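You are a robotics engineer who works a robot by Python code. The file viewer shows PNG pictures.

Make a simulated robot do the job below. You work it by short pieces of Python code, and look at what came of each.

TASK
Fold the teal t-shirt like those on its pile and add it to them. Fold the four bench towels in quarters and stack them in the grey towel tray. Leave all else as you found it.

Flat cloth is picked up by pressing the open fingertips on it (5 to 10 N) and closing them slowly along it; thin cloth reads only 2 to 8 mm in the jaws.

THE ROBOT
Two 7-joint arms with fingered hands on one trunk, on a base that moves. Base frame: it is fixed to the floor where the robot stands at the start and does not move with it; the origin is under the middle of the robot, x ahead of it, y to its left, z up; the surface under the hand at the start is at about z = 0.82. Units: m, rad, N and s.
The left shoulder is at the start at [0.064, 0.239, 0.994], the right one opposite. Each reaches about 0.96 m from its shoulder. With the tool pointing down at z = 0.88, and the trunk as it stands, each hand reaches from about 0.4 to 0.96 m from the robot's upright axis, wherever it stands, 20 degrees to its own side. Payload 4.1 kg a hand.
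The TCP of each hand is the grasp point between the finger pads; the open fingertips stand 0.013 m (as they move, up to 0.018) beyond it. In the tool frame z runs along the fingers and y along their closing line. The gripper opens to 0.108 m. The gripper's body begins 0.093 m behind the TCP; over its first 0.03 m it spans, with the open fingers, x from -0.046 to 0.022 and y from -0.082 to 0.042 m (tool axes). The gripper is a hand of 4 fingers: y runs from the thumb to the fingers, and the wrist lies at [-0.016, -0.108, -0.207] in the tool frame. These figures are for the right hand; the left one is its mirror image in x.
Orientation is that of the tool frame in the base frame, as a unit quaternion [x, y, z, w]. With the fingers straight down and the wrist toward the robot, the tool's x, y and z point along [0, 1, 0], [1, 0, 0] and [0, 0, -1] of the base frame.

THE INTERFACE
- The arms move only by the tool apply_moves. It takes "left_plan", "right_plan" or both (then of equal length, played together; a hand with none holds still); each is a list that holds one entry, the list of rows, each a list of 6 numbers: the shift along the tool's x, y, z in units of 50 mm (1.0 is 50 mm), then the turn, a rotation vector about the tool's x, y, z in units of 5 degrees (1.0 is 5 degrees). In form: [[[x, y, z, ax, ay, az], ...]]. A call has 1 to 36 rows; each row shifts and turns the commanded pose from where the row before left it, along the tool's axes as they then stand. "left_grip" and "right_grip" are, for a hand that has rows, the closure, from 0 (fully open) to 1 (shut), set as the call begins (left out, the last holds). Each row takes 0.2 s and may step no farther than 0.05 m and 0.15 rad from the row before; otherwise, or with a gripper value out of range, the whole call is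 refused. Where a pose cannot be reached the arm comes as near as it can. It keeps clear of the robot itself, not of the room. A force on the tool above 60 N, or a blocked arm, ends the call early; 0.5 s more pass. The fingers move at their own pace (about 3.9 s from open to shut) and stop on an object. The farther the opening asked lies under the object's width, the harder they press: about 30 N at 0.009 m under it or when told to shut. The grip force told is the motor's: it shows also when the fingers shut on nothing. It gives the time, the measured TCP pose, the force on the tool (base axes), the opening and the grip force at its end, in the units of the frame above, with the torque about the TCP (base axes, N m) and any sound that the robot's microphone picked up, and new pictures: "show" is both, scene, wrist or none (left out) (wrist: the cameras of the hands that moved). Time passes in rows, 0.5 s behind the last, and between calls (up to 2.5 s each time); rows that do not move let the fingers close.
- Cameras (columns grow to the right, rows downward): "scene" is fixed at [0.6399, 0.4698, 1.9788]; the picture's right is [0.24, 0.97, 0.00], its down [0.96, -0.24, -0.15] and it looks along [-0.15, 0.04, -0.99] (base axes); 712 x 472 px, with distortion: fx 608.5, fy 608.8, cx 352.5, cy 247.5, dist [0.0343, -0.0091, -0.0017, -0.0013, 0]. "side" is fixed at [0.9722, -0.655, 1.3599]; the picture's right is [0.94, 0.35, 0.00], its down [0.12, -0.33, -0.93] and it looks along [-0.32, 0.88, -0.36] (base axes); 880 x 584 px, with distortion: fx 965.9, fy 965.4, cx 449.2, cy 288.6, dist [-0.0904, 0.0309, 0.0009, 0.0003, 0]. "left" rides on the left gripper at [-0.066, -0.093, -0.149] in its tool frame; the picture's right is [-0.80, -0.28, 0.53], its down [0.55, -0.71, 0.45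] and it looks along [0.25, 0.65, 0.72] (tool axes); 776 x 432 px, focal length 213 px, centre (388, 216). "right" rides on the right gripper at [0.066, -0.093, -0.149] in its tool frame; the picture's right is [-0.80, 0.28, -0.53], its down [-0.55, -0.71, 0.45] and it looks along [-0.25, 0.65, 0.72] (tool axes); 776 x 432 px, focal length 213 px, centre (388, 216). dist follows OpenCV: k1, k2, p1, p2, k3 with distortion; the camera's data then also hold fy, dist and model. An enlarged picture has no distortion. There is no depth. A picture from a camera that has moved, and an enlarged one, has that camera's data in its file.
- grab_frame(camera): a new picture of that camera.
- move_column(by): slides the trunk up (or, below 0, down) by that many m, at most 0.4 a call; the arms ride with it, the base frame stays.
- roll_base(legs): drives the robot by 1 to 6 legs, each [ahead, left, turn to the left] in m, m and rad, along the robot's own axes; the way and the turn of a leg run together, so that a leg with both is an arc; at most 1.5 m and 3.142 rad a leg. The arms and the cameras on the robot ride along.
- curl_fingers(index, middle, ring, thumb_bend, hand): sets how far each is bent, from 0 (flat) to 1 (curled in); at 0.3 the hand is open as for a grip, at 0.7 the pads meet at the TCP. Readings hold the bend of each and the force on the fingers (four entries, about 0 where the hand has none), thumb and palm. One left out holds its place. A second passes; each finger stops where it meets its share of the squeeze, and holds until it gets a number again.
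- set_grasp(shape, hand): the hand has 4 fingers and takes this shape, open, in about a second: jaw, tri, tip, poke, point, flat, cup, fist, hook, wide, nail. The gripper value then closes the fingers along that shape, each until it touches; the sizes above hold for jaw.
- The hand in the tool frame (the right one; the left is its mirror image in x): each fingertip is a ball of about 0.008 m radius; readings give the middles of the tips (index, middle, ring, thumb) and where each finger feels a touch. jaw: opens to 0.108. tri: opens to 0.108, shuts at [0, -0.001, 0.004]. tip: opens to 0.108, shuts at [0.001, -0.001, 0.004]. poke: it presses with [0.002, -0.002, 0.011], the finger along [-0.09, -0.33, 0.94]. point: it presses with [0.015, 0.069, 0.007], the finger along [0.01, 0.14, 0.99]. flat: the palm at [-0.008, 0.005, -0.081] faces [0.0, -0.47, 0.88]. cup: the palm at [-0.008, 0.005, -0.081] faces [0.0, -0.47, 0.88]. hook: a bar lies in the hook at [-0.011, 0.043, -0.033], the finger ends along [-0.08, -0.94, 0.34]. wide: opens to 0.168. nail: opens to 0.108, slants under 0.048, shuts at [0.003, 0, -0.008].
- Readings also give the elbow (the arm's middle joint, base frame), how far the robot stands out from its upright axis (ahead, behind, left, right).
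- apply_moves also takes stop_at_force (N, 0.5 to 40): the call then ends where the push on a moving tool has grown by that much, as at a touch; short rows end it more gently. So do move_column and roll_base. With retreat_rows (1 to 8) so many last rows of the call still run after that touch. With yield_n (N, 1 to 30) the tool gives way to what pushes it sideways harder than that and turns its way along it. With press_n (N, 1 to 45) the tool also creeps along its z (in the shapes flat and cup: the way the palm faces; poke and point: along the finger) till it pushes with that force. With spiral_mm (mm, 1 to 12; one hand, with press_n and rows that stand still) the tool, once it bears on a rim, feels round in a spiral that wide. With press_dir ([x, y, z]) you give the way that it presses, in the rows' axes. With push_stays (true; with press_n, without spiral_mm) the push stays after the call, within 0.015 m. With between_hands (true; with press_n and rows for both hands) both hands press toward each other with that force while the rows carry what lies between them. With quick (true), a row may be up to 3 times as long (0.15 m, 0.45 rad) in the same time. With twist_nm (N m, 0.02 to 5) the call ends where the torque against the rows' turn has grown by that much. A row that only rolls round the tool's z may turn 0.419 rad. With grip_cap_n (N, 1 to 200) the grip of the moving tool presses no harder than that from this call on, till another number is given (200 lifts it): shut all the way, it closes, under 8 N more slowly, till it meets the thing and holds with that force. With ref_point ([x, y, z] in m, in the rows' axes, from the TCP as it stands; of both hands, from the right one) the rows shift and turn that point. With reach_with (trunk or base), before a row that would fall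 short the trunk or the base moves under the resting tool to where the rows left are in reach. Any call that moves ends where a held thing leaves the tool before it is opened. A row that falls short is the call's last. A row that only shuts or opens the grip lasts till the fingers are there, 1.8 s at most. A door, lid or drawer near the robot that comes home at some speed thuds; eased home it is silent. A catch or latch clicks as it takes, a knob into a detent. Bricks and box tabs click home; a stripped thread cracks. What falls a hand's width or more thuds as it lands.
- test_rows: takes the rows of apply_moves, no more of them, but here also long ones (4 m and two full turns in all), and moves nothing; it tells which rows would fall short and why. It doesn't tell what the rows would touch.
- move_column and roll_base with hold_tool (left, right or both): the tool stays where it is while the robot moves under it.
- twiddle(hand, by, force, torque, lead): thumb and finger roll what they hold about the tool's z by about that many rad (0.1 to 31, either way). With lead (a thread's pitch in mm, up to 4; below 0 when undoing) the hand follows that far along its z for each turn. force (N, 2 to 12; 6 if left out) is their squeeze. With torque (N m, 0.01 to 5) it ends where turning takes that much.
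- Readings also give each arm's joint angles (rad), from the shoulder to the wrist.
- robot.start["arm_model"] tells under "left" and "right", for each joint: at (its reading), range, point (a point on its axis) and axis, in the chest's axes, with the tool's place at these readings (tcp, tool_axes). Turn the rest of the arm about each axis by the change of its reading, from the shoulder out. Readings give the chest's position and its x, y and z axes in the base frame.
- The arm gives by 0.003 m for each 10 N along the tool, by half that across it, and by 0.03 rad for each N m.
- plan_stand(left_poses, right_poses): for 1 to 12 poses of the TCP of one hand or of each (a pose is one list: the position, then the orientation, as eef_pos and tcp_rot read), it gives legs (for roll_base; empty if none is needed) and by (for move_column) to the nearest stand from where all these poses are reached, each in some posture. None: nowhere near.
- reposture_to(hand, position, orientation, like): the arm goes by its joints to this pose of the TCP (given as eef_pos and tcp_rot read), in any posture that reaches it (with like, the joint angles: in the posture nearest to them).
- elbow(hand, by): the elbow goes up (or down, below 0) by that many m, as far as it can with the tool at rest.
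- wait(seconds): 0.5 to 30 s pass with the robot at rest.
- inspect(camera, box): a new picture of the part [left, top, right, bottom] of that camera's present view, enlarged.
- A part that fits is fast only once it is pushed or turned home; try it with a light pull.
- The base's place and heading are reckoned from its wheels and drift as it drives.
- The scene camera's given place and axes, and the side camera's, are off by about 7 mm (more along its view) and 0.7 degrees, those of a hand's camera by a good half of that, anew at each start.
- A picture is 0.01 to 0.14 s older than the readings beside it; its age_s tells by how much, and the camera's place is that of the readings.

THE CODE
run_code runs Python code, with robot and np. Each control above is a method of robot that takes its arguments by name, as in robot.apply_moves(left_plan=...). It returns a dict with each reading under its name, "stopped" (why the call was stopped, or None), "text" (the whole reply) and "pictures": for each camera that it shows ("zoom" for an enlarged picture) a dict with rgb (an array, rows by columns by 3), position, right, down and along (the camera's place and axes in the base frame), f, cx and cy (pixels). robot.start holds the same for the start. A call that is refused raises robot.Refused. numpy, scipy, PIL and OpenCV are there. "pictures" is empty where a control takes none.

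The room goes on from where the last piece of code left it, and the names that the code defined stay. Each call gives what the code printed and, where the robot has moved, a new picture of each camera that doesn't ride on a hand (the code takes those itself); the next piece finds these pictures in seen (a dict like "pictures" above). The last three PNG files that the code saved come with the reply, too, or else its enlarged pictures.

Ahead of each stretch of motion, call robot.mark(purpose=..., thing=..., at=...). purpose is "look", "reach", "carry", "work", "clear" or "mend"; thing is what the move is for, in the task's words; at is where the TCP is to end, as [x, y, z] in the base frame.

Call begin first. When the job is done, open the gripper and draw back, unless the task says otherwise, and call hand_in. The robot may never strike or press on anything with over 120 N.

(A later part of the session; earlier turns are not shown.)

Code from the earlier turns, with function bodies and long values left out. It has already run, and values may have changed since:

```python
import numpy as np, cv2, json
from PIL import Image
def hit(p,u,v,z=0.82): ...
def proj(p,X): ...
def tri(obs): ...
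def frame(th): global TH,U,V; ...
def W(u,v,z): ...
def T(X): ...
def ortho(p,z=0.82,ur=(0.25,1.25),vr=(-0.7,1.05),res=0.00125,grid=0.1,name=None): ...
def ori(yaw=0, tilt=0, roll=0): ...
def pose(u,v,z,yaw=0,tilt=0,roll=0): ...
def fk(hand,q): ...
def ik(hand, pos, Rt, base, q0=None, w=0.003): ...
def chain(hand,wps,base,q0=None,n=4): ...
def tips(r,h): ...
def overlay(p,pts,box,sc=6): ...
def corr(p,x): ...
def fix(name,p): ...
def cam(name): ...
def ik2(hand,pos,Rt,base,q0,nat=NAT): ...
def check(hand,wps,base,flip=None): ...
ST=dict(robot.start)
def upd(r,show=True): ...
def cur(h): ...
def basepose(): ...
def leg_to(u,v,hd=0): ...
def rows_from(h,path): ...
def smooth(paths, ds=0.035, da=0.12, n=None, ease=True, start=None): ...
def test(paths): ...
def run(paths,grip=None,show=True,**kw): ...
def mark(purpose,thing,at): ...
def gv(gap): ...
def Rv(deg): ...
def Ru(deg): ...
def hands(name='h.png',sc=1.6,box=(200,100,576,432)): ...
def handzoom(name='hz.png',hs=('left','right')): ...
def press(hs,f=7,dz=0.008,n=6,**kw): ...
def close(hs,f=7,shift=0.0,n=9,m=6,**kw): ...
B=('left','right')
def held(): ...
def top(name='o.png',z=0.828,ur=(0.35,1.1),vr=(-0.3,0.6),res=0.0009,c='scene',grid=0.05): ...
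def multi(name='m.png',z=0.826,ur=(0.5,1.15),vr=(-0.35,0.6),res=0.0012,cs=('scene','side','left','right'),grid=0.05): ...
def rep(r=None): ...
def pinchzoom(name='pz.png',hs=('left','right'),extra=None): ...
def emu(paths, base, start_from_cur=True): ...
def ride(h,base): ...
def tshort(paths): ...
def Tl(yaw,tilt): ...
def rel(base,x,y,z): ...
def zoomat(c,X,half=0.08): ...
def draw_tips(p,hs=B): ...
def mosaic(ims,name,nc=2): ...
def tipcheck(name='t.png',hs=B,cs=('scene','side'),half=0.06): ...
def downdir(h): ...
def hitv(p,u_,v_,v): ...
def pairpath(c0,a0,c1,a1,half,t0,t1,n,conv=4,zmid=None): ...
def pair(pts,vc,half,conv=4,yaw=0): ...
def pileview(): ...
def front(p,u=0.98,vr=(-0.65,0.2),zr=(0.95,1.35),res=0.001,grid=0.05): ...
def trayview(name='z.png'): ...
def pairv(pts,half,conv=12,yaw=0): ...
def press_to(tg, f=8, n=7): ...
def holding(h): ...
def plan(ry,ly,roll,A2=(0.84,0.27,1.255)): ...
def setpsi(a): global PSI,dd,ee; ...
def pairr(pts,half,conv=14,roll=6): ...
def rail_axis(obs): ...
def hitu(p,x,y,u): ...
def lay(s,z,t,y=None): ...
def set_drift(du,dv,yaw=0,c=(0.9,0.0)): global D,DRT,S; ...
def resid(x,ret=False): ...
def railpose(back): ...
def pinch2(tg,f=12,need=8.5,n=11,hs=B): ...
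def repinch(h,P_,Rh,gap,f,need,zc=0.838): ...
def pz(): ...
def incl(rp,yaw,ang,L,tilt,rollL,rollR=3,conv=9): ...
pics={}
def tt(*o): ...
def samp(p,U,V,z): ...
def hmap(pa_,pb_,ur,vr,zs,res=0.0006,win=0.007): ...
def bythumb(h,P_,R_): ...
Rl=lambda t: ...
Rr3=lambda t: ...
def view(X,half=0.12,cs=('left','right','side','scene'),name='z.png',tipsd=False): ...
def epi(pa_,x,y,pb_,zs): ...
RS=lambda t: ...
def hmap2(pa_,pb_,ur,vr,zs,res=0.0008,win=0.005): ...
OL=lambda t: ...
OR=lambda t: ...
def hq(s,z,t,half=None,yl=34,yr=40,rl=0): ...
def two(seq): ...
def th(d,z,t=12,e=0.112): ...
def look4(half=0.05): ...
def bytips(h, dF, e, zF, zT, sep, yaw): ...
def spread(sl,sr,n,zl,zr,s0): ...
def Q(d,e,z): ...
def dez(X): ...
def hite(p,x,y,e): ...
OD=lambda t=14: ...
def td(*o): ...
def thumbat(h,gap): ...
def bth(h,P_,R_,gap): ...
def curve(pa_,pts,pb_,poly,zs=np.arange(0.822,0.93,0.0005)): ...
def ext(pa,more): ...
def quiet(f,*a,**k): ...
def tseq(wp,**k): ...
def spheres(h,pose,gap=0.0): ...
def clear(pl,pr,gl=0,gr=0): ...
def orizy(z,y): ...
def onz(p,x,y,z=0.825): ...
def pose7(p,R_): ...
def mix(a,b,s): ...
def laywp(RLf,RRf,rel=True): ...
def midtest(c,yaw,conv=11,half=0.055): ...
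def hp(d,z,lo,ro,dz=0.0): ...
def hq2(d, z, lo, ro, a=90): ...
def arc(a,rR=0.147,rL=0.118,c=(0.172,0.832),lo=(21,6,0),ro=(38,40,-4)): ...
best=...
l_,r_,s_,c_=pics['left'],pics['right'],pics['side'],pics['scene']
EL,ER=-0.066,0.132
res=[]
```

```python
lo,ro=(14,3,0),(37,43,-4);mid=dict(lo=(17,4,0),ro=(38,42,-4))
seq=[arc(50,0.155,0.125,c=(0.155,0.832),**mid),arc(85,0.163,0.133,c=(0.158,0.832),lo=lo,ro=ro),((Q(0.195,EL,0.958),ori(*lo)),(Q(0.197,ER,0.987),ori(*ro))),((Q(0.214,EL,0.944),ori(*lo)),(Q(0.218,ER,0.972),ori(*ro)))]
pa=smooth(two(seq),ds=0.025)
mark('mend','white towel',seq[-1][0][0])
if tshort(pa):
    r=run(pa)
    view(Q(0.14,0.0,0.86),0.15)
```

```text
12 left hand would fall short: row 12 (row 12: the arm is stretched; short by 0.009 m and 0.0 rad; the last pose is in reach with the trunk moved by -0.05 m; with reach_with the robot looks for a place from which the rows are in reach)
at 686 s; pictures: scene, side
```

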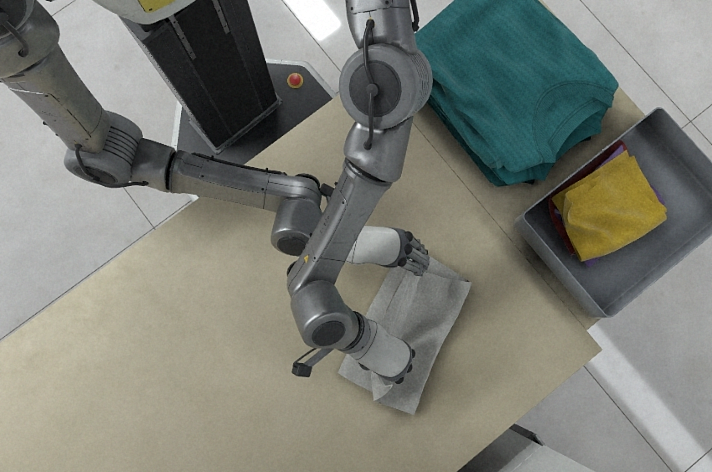

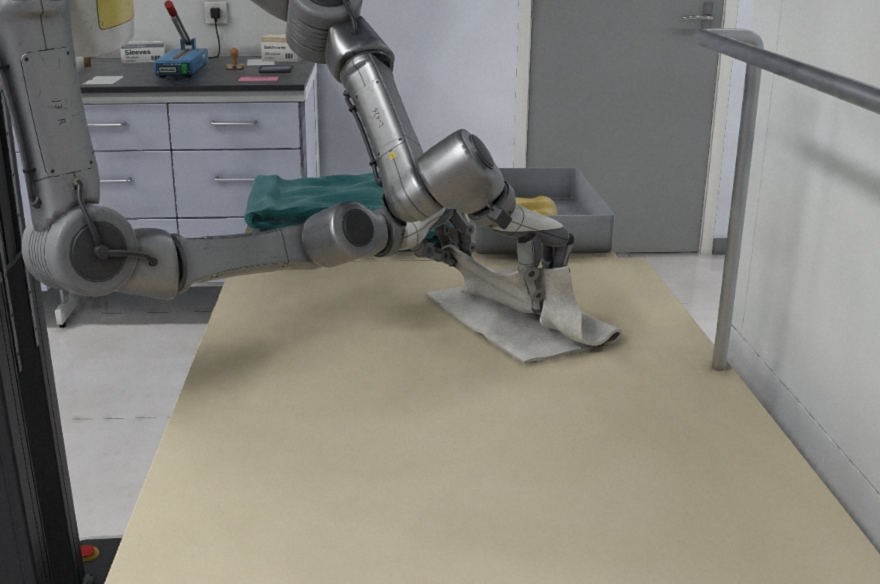

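```python
for lo,ro in [((10,7,0),(35,47,-4)),((7,8,0),(33,48,-4)),((5,10,0),(32,50,-4))]:
    seq=[arc(50,0.155,0.125,c=(0.155,0.832),**mid),arc(85,0.163,0.133,c=(0.158,0.832),lo=(13,5,0),ro=(36,45,-4)),((Q(0.195,EL,0.958),ori(*lo)),(Q(0.197,ER,0.987),ori(*ro))),((Q(0.212,EL,0.944),ori(*lo)),(Q(0.216,ER,0.972),ori(*ro)))]
    pa=smooth(two(seq),ds=0.025)
    if tshort(pa):
        r=run(pa)
        view(Q(0.14,0.0,0.86),0.15);break
```

```text
12 every row is in reach
t 688.8 stopped None
  l [0.9825 0.2283 0.9431] F [-1.2  1.7  3.5] gap 0.0 sep 0.0116 0.0130 lowtip 0.9288 elb [0.59 0.42 1.26] q [ 1.3 -0.1 -1.9  0.6  0.9 -0.8  1.7]
  r [0.9061 0.4105 0.9722] F [ 1.7 -3.1 -0.6] gap 0.0 sep 0.0090 0.0093 lowtip 0.9570 elb [0.41 0.15 1.05] q [ 0.4 -0.1 -0.5  1.1 -0.5 -0.   0.6]
Traceback (most recent call last):
  File "code281", line 6, in <module>
    view(Q(0.14,0.0,0.86),0.15);break
    ~~~~^^^^^^^^^^^^^^^^^^^^^^^
  File "code172", line 8, in view
    p=zoomat(c,W(*X),half); pics[c]=p
  File "code40", line 5, in zoomat
    return fix(c,robot.inspect(camera=c,box=box)['pictures']['zoom'])
                 ~~~~~~~~~~~~~^^^^^^^^^^^^^^^^^^
Refused: 435 is not a number from 0 to 432
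at 690 s; pictures: scene, side, 1591_zoom.png
```

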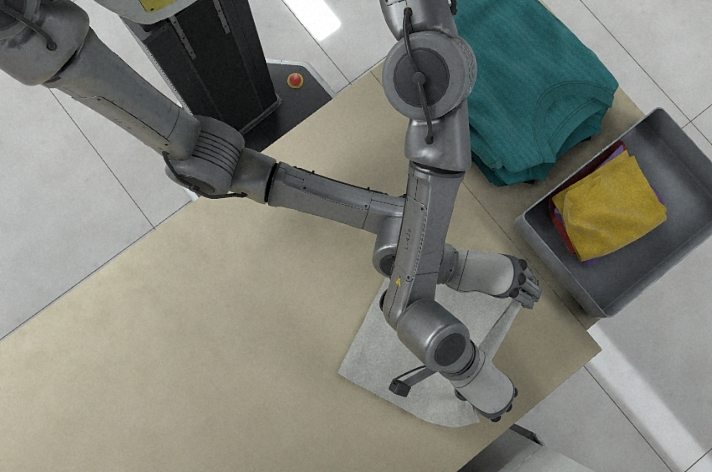

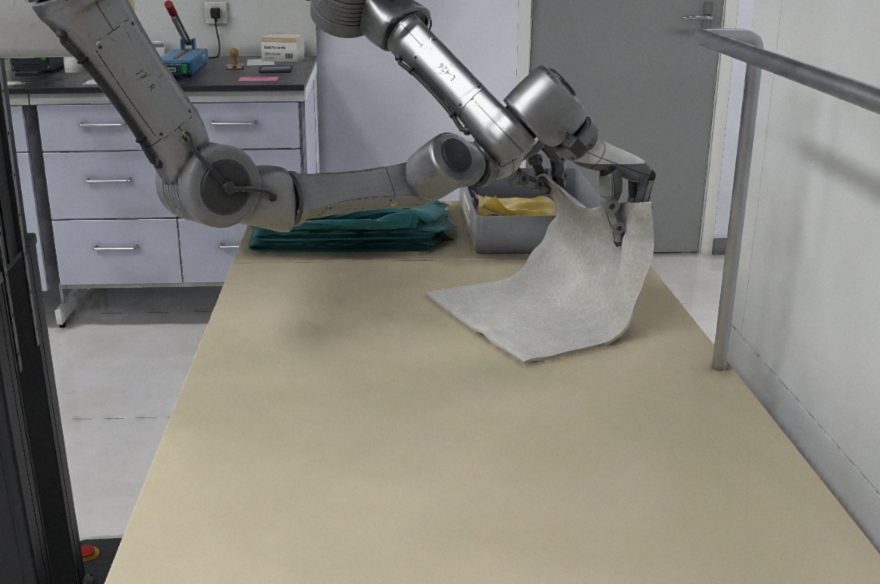

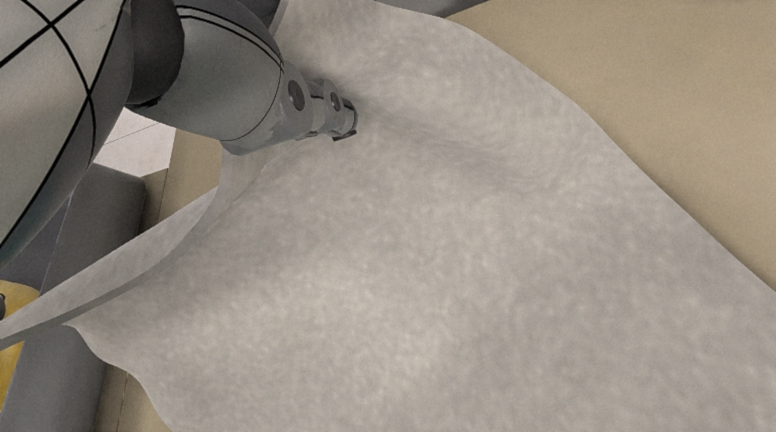

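```python
p1=zoomat('side',W(*Q(0.13,0,0.86)),0.13);p2=zoomat('right',tips(ST,'right')[3],0.04);p3=zoomat('side',tips(ST,'right')[3],0.04);p4=zoomat('scene',W(*Q(0.13,-0.1,0.83)),0.1)
ims=[Image.fromarray(p['rgb']) for p in (p1,p2,p3,p4)]
from PIL import ImageDraw
dr=ImageDraw.Draw(ims[0])
for e in (-0.137,0.137):
    for d in (0,0.1,0.15,0.17,0.19):
        q=proj(p1,W(*Q(d,e,0.825)))[0];dr.ellipse([q[0]-2,q[1]-2,q[0]+2,q[1]+2],fill='red')
mosaic(ims,'z.png');print(ST['right_fingertips'])
```

```text
[[0.0106, 0.002, 0.004], [-0.0131, 0.0023, 0.004], [-0.0277, 0.0005, 0.0004], [0.001, -0.007, 0.003]]
at 690 s; pictures: z.png
```

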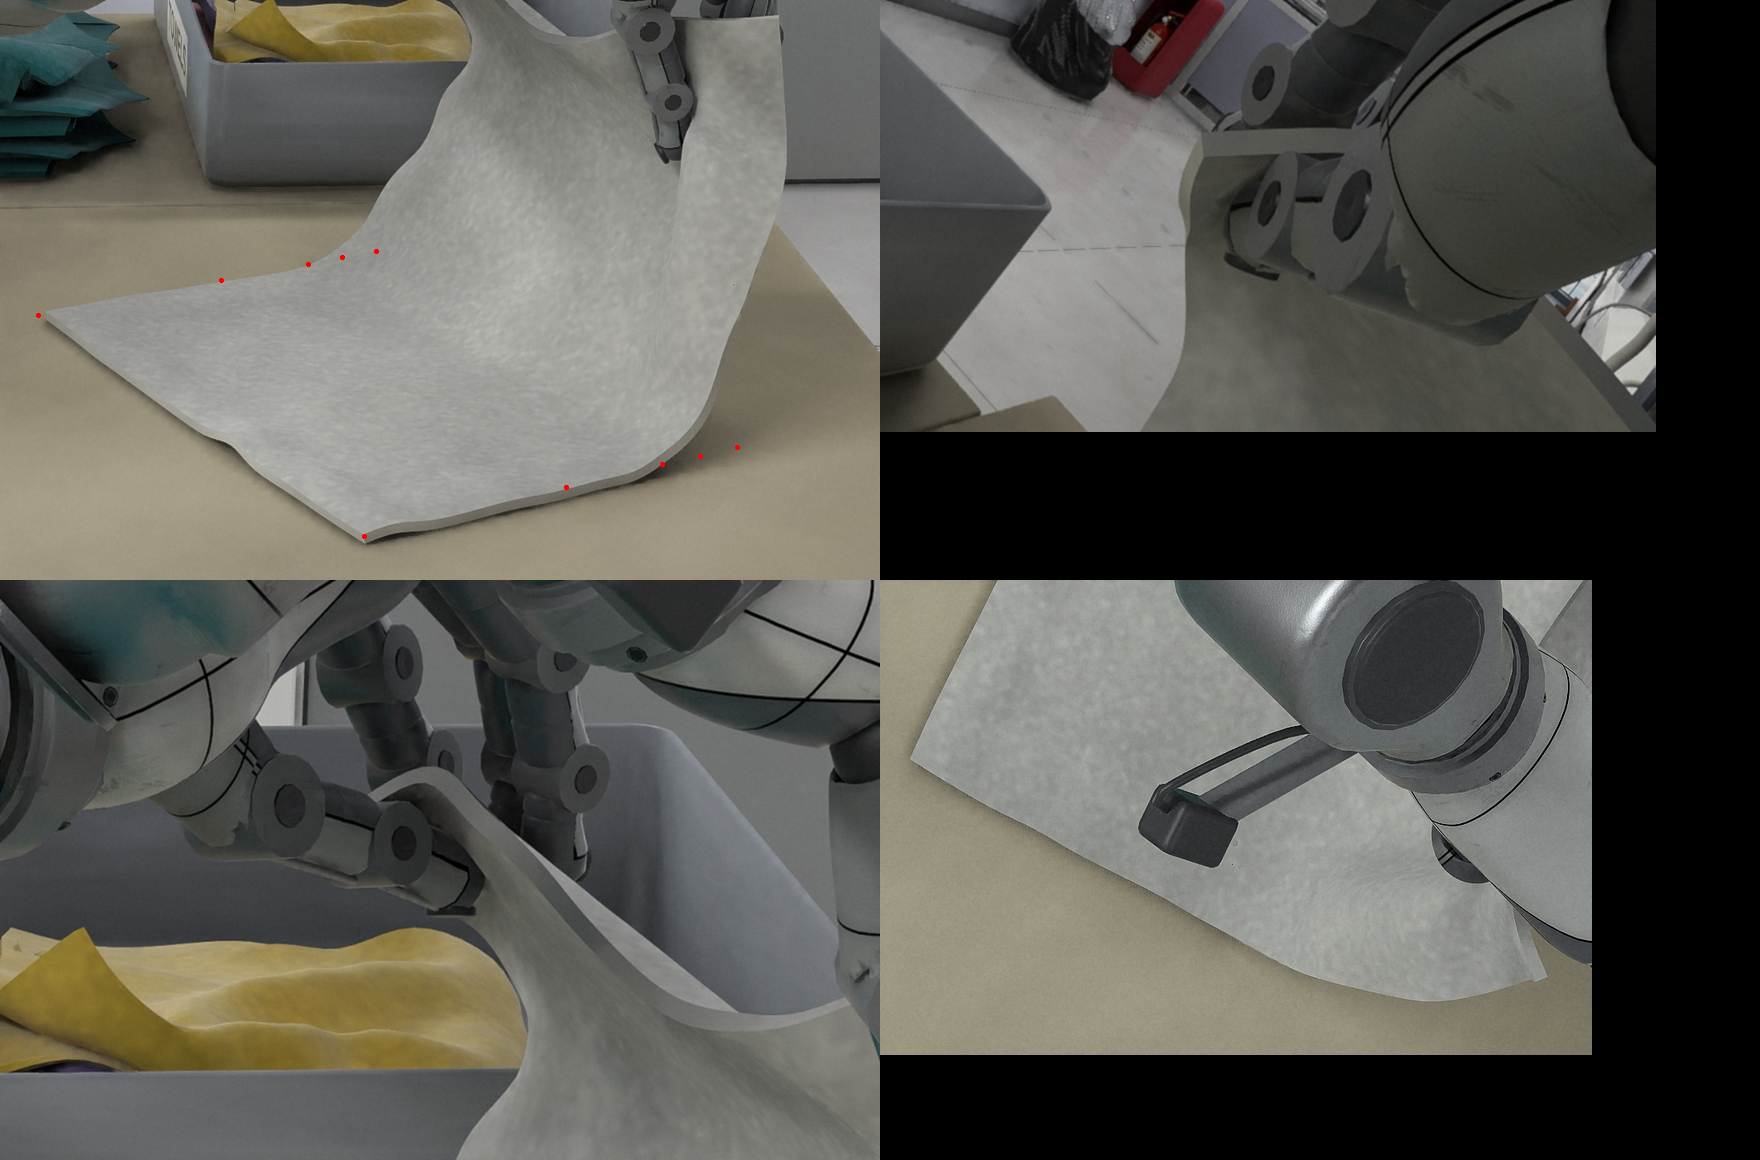

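```python
for lo,ro,dl in [((10,7,0),(35,47,-4),0.21),((8,9,0),(34,48,-4),0.21),((8,9,0),(34,48,-4),0.205),((6,10,0),(33,49,-4),0.2)]:
    seq=[((Q(dl,EL,0.922),ori(*lo)),(Q(0.214,ER,0.949),ori(*ro))),arc(85,0.128,0.10,c=(0.18,0.832),lo=lo,ro=ro),arc(55,0.14,0.111,c=(0.176,0.832),lo=(15,8,0),ro=(35,47,-4)),arc(20,0.15,0.121,c=(0.173,0.832),lo=(20,8,0),ro=(36,46,-4))]
    pa=smooth(two(seq),ds=0.022)
    mark('work','white towel',seq[-1][0][0])
    if tshort(pa):
        r=run(pa)
        view(Q(0.08,0.0,0.84),0.15);break
```

```text
13 right hand would fall short: row 1, 2 (row 1: the arm would meet the robot's body; short by 0.005 m and 0.0 rad; another posture of the arm reaches the last pose; with reach_with the robot looks for a place from which the rows are in reach)
13 right hand would fall short: row 1 (row 1: the arm would meet the robot's body; short by 0.01 m and 0.0 rad; another posture of the arm reaches the last pose; with reach_with the robot looks for a place from which the rows are in reach)
13 right hand would fall short: row 1 (row 1: the arm would meet the robot's body; short by 0.01 m and 0.0 rad; another posture of the arm reaches the last pose; with reach_with the robot looks for a place from which the rows are in reach)
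13 left hand would fall short: row 2 (row 2: the arm would meet the other arm; short by 0.013 m and 0.052 rad; another posture of the arm reaches the last pose; with reach_with the robot looks for a place from which the rows are in reach)
right hand would fall short: row 1 (row 1: the arm would meet the robot's body; short by 0.011 m and 0.017 rad; another posture of the arm reaches the last pose; with reach_with the robot looks for a place from which the rows are in reach)
at 690 s; pictures: scene, side
```

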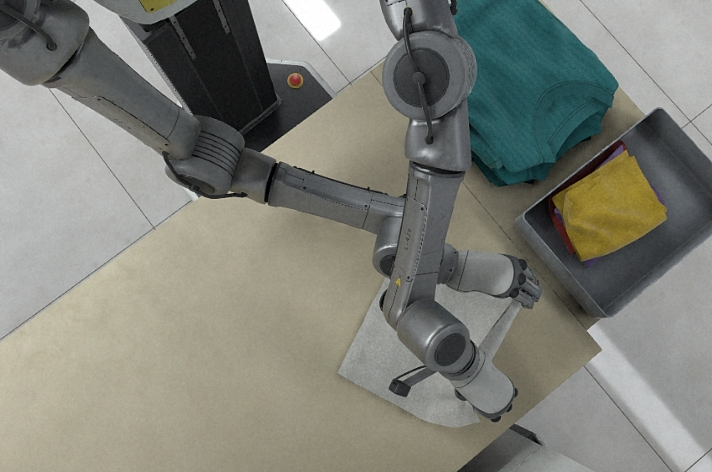

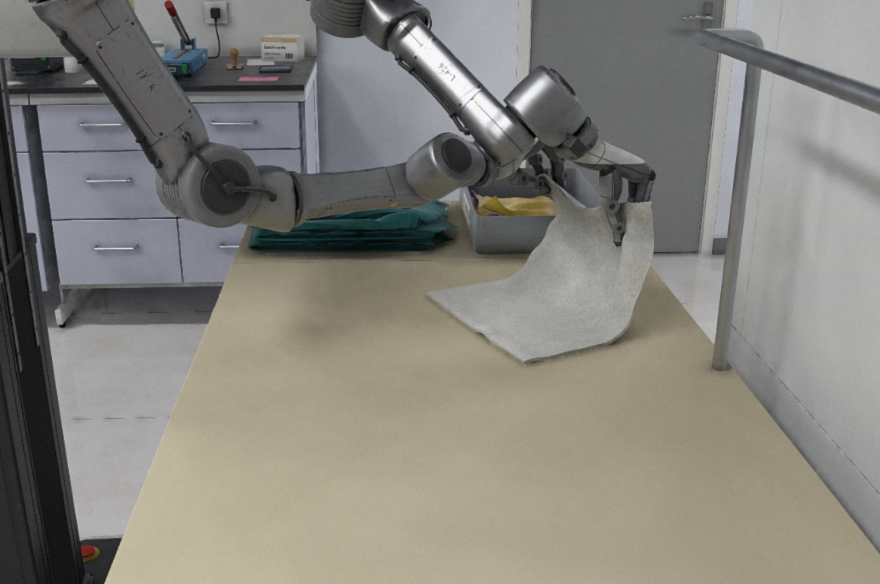

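```python
mark('work','white towel',cur('left')[0]-[0,0,0.023])
r=upd(robot.move_column(by=-0.023))
for lo,ro in [((12,5,0),(37,44,-4)),((14,3,0),(38,42,-4)),((10,7,0),(35,47,-4))]:
    seq=[arc(85,0.128,0.10,c=(0.18,0.832),lo=lo,ro=ro),arc(55,0.14,0.111,c=(0.176,0.832),lo=(17,6,0),ro=(38,43,-4)),arc(20,0.15,0.121,c=(0.173,0.832),lo=(20,7,0),ro=(38,43,-4))]
    pa=smooth(two(seq),ds=0.022)
    mark('work','white towel',seq[-1][0][0])
    if tshort(pa):
        r=run(pa)
        view(Q(0.08,0.0,0.84),0.15);break
```

```text
t 690.5 stopped None
  l [0.9828 0.2283 0.9211] F [-1.5  2.2  3.5] gap 0.0 sep 0.0116 0.0130 lowtip 0.9067 elb [0.6  0.42 1.24] q [ 1.3 -0.1 -1.9  0.6  0.9 -0.8  1.7]
  r [0.9066 0.4107 0.9497] F [ 1.5 -2.5 -2.1] gap 0.0 sep 0.0090 0.0093 lowtip 0.9345 elb [0.41 0.15 1.03] q [ 0.4 -0.1 -0.5  1.1 -0.4 -0.1  0.5]
12 every row is in reach
t 693.7 stopped None
  l [0.8371 0.1659 0.8739] F [-0.8  1.   2.6] gap 0.0 sep 0.0116 0.0130 lowtip 0.8596 elb [0.58 0.42 1.22] q [ 1.2 -0.1 -1.8  1.   0.6 -1.3  2.1]
  r [0.7369 0.3382 0.8826] F [ 4.3 -1.3  2.5] gap 0.0 sep 0.0090 0.0093 lowtip 0.8676 elb [0.27 0.04 0.99] q [ 0.   0.1 -0.7  1.5 -0.6 -0.1  0.7]
at 694 s; pictures: scene, side, z.png
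```

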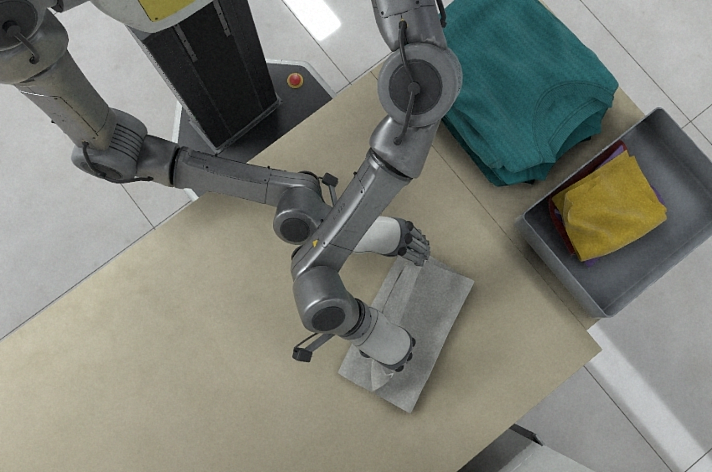

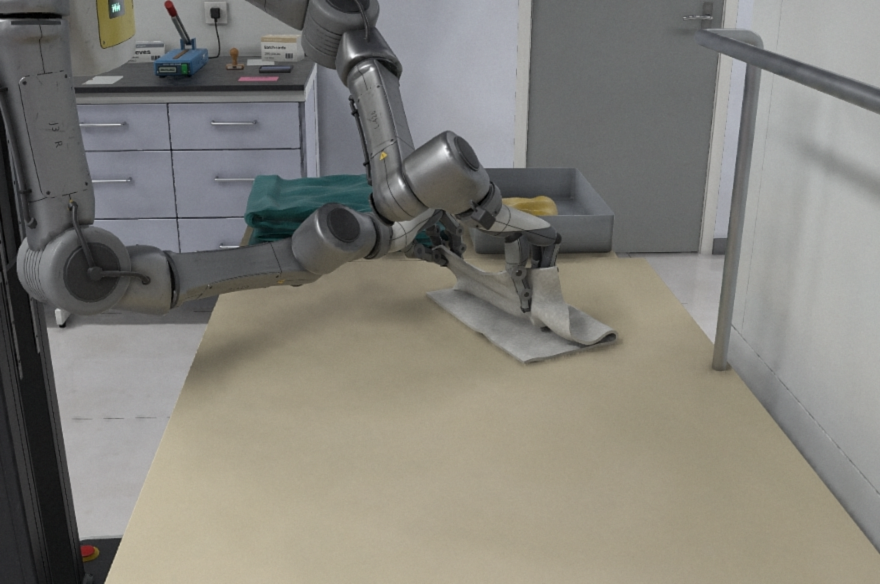

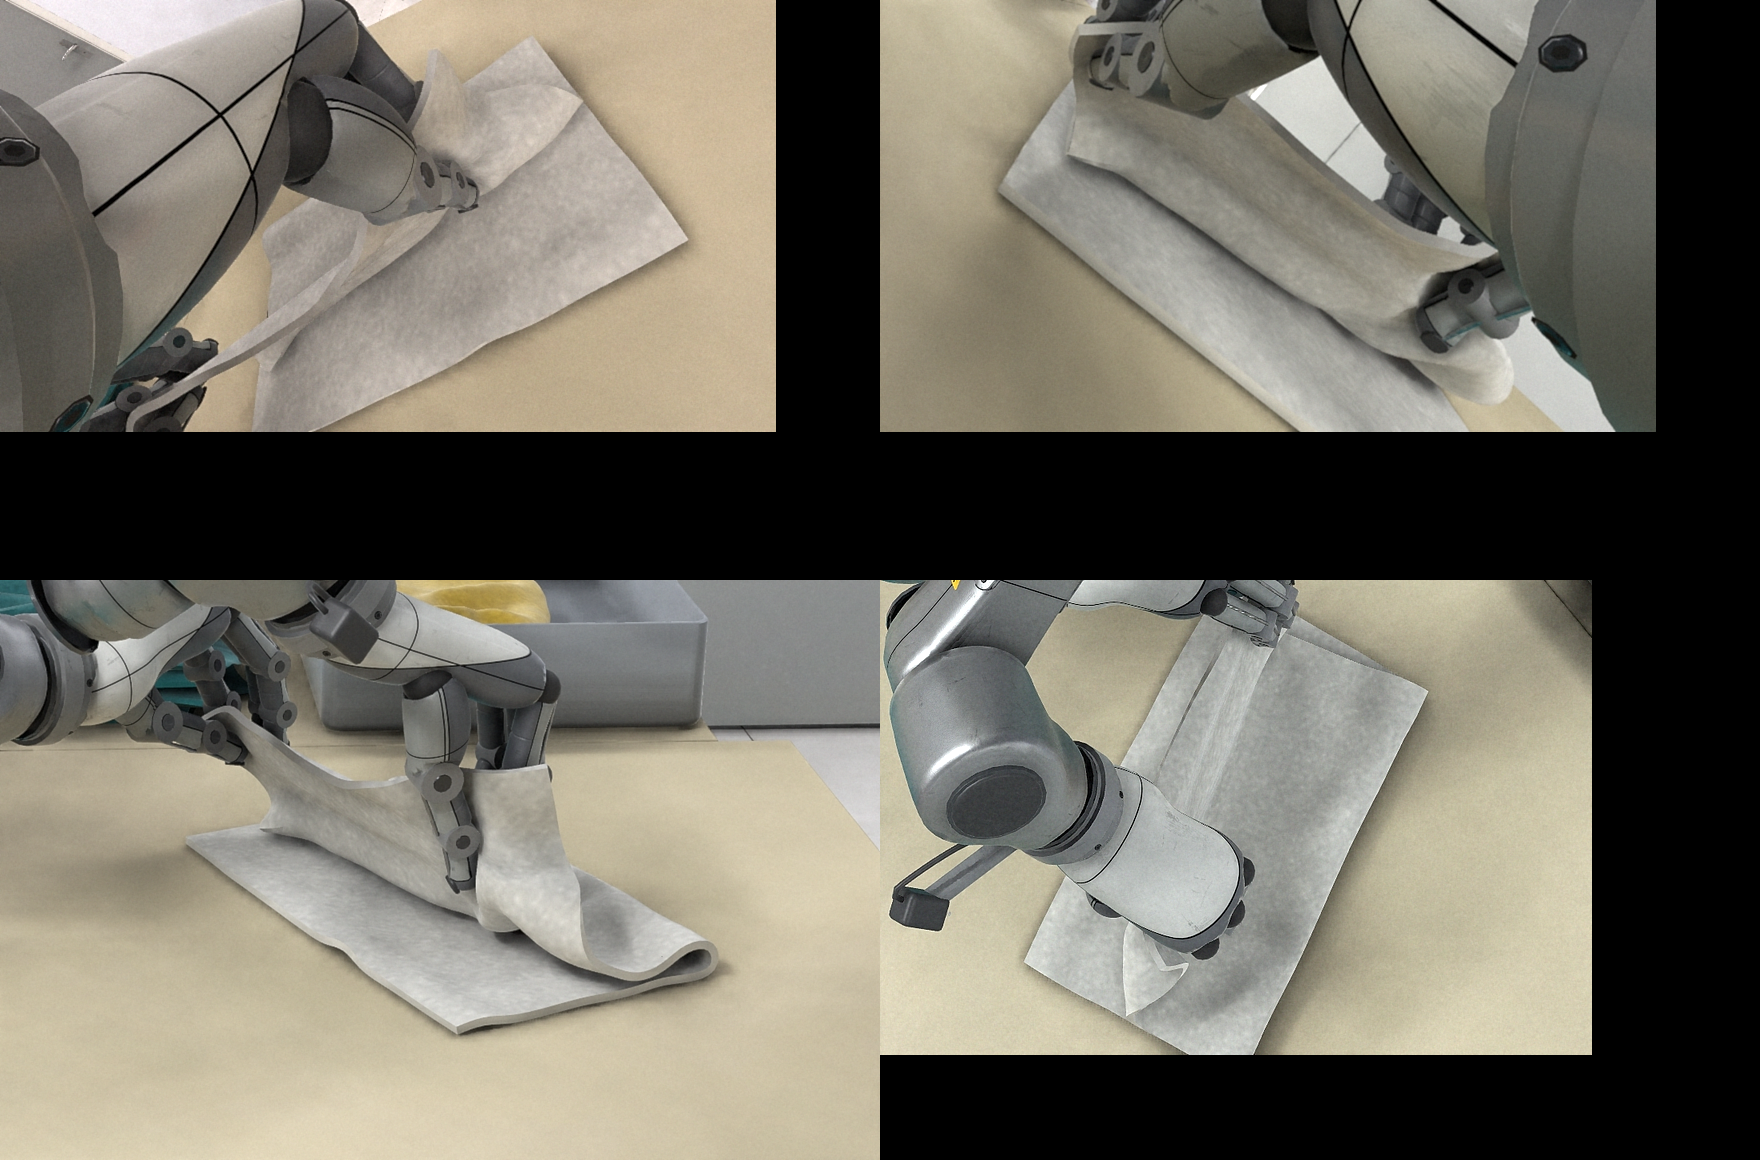

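```python
def lr(dl,zl,dr,zr,lo,ro): return (Q(dl,EL,zl),ori(*lo)),(Q(dr,ER,zr),ori(*ro))
seq=[lr(0.105,0.925,0.09,0.945,(17,5,0),(38,43,-4)),lr(0.165,0.953,0.163,0.982,(13,5,0),(37,44,-4)),lr(0.198,0.942,0.2,0.971,(11,6,0),(36,45,-4)),lr(0.208,0.922,0.211,0.951,(10,7,0),(36,45,-4)),
     lr(0.18,0.918,0.18,0.947,(12,5,0),(37,44,-4)),lr(0.145,0.91,0.142,0.94,(14,4,0),(37,44,-4)),lr(0.105,0.882,0.098,0.908,(17,5,0),(38,43,-4)),lr(0.075,0.857,0.058,0.872,(19,7,0),(38,43,-4)),lr(0.063,0.848,0.036,0.856,(20,8,0),(38,43,-4))]
pa=smooth(two(seq),ds=0.022)
print(min(clear(a,b) for a,b in zip(pa['left'],pa['right'])))
mark('mend','white towel',seq[-1][0][0])
if tshort(pa):
    r=run(pa)
    view(Q(0.08,0.0,0.84),0.15)
```

```text
(0.033, 'housing', 'housing')
23 every row is in reach
t 698.8 stopped None
  l [0.8449 0.1681 0.8475] F [-1.3  2.1  3.6] gap 0.0 sep 0.0116 0.0130 lowtip 0.8330 elb [0.56 0.41 1.19] q [ 1.2 -0.1 -1.9  0.8  0.6 -1.2  2.1]
  r [0.7416 0.3384 0.8563] F [ 0.4  0.2 -0.3] gap 0.0 sep 0.0090 0.0093 lowtip 0.8413 elb [0.26 0.06 0.98] q [ 0.   0.1 -0.6  1.4 -0.7  0.   0.7]
at 699 s; pictures: scene, side, z.png
```

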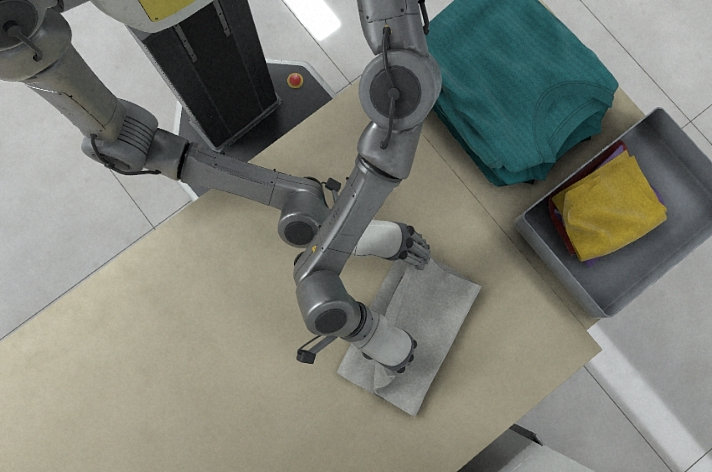

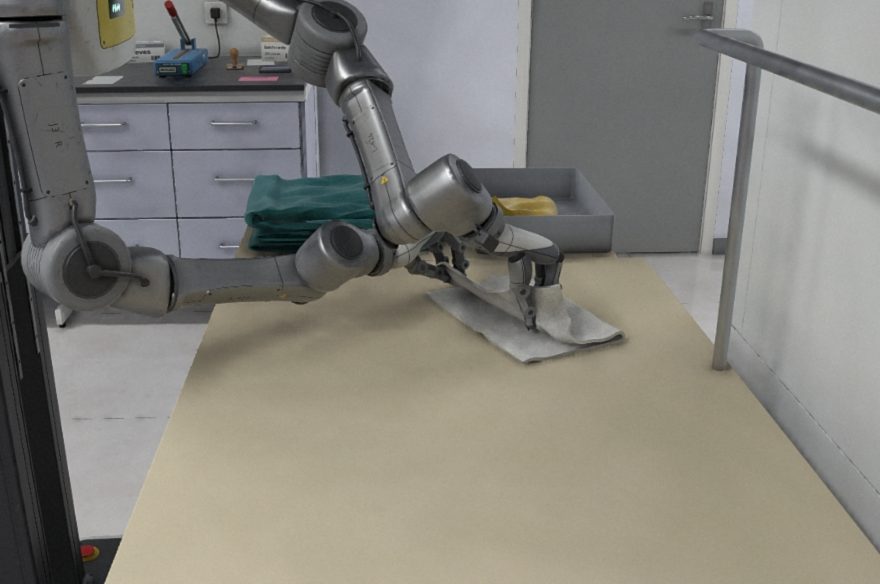

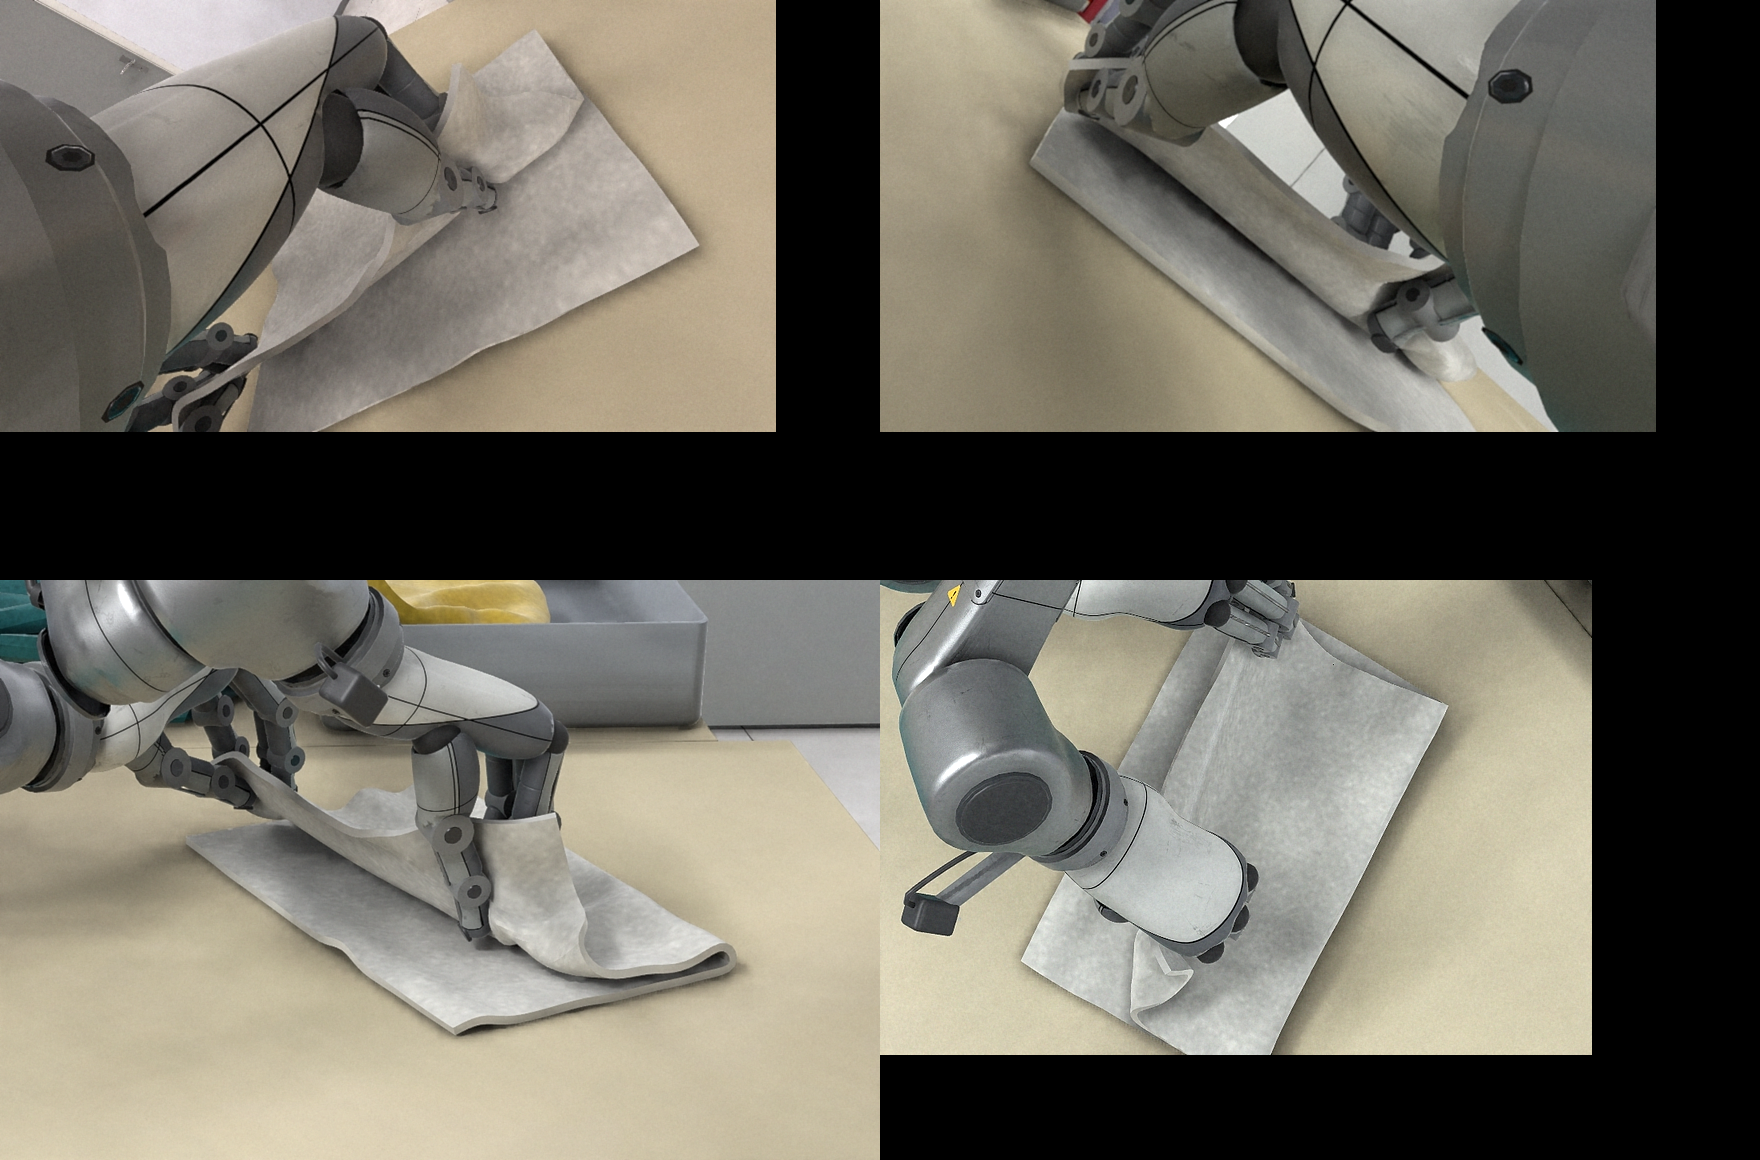

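```python
def bfi(h,P_,R_,gap):
    sg=1 if h=='right' else -1
    return (np.array(P_,float)-T(R_.apply([0,0.008+gap/2,0.004])),R_)
N=12;GL=0.045;GR=0.03
t0=dez(tips(ST,'right')[3]);f0=(dez(tips(ST,'left')[0])+dez(tips(ST,'left')[1]))/2;print(t0,f0)
fl=[(0.068,-0.068,0.844),(0.067,-0.069,0.845),(0.064,-0.073,0.846),(0.058,-0.08,0.846),(0.049,-0.088,0.845),(0.039,-0.095,0.843),(0.028,-0.10,0.841),(0.017,-0.103,0.8395),(0.006,-0.105,0.839),(-0.004,-0.105,0.839),(-0.013,-0.105,0.840),(-0.02,-0.105,0.845)]
tr=[(0.033,0.131,0.848),(0.031,0.131,0.846),(0.028,0.13,0.844),(0.022,0.129,0.842),(0.014,0.127,0.841),(0.005,0.125,0.84),(-0.004,0.123,0.84),(-0.013,0.121,0.84),(-0.022,0.119,0.841),(-0.03,0.117,0.843),(-0.036,0.115,0.847),(-0.04,0.113,0.852)]
pa={'left':[],'right':[]}
for i in range(N):
    pa['left'].append(bfi('left',Q(*fl[i]),ori(20,8-8*min(1,(i+1)/5),0),min(GL,0.0056*(i+0.5))))
    pa['right'].append(bth('right',Q(*tr[i]),ori(38,43,-4),min(GR,0.0056*(i+0.5))))
print(dez(W(*pa['left'][0][0])),dez(W(*cur('left')[0])),dez(W(*pa['right'][0][0])),dez(W(*cur('right')[0])))
print(min(clear(a,b,GL,GR) for a,b in zip(pa['left'],pa['right'])))
mark('clear','white towel',pa['left'][-1][0])
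if tshort(pa):
    r=run(pa,grip={'left':gv(GL),'right':gv(GR)})
    view(Q(0.07,0.0,0.83),0.15)
```

```text
[0.0328 0.131  0.8493] [ 0.0646 -0.066   0.8432]
[ 0.0582 -0.0675  0.8469] [ 0.0638 -0.0662  0.8475] [0.0378 0.1317 0.8566] [0.0359 0.131  0.8563]
(0.061, 'housing', 'housing')
12 left hand would fall short: row 9 (row 9: the arm would meet the robot's body; short by 0.012 m and 0.0 rad; another posture of the arm reaches the last pose; with reach_with the robot looks for a place from which the rows are in reach)
at 699 s; pictures: scene, side
```

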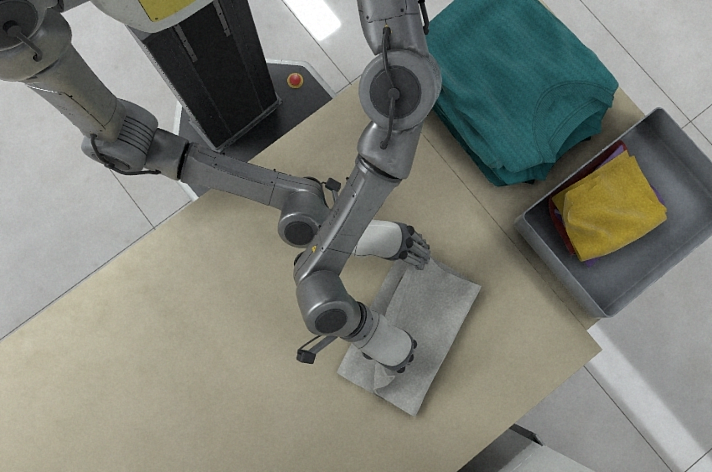

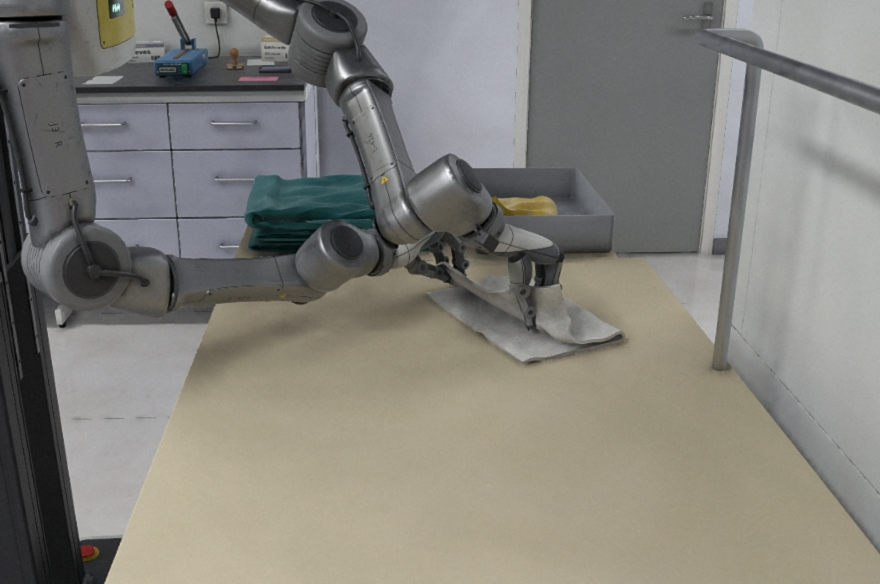

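```python
fl=[(0.074,-0.067,0.8455),(0.074,-0.068,0.846),(0.070,-0.072,0.846),(0.062,-0.078,0.846),(0.052,-0.085,0.845),(0.041,-0.091,0.843),(0.029,-0.096,0.841),(0.017,-0.098,0.8395),(0.006,-0.099,0.839),(-0.004,-0.099,0.839),(-0.013,-0.099,0.840),(-0.02,-0.099,0.845)]
for yend in (12,6,0):
    pa={'left':[],'right':[]}
    for i in range(N):
        s=min(1,(i+1)/7)
        pa['left'].append(bfi('left',Q(*fl[i]),ori(20+(yend-20)*s,8-8*min(1,(i+1)/5),0),min(GL,0.0056*(i+0.5))))
        pa['right'].append(bth('right',Q(*tr[i]),ori(38,43,-4),min(GR,0.0056*(i+0.5))))
    print(min(clear(a,b,GL,GR) for a,b in zip(pa['left'],pa['right'])))
    if tshort(pa):
        r=run(pa,grip={'left':gv(GL),'right':gv(GR)})
        view(Q(0.07,0.0,0.83),0.15);break
```

```text
(0.054, 'housing', 'housing')
12 every row is in reach
t 702.2 stopped None
  l [0.7508 0.0985 0.8486] F [-1.6 -0.4  1.8] gap 0.046 sep 0.0624 0.0617 lowtip 0.8365 elb [0.56 0.39 1.2 ] q [ 1.2 -0.2 -1.8  1.   0.7 -1.3  2.1]
  r [0.6898 0.303  0.8696] F [ 0.4  4.  -0.2] gap 0.0322 sep 0.0468 0.0467 lowtip 0.8426 elb [0.22 0.02 0.99] q [-0.1  0.2 -0.7  1.6 -0.7 -0.   0.7]
at 702 s; pictures: scene, side, z.png
```

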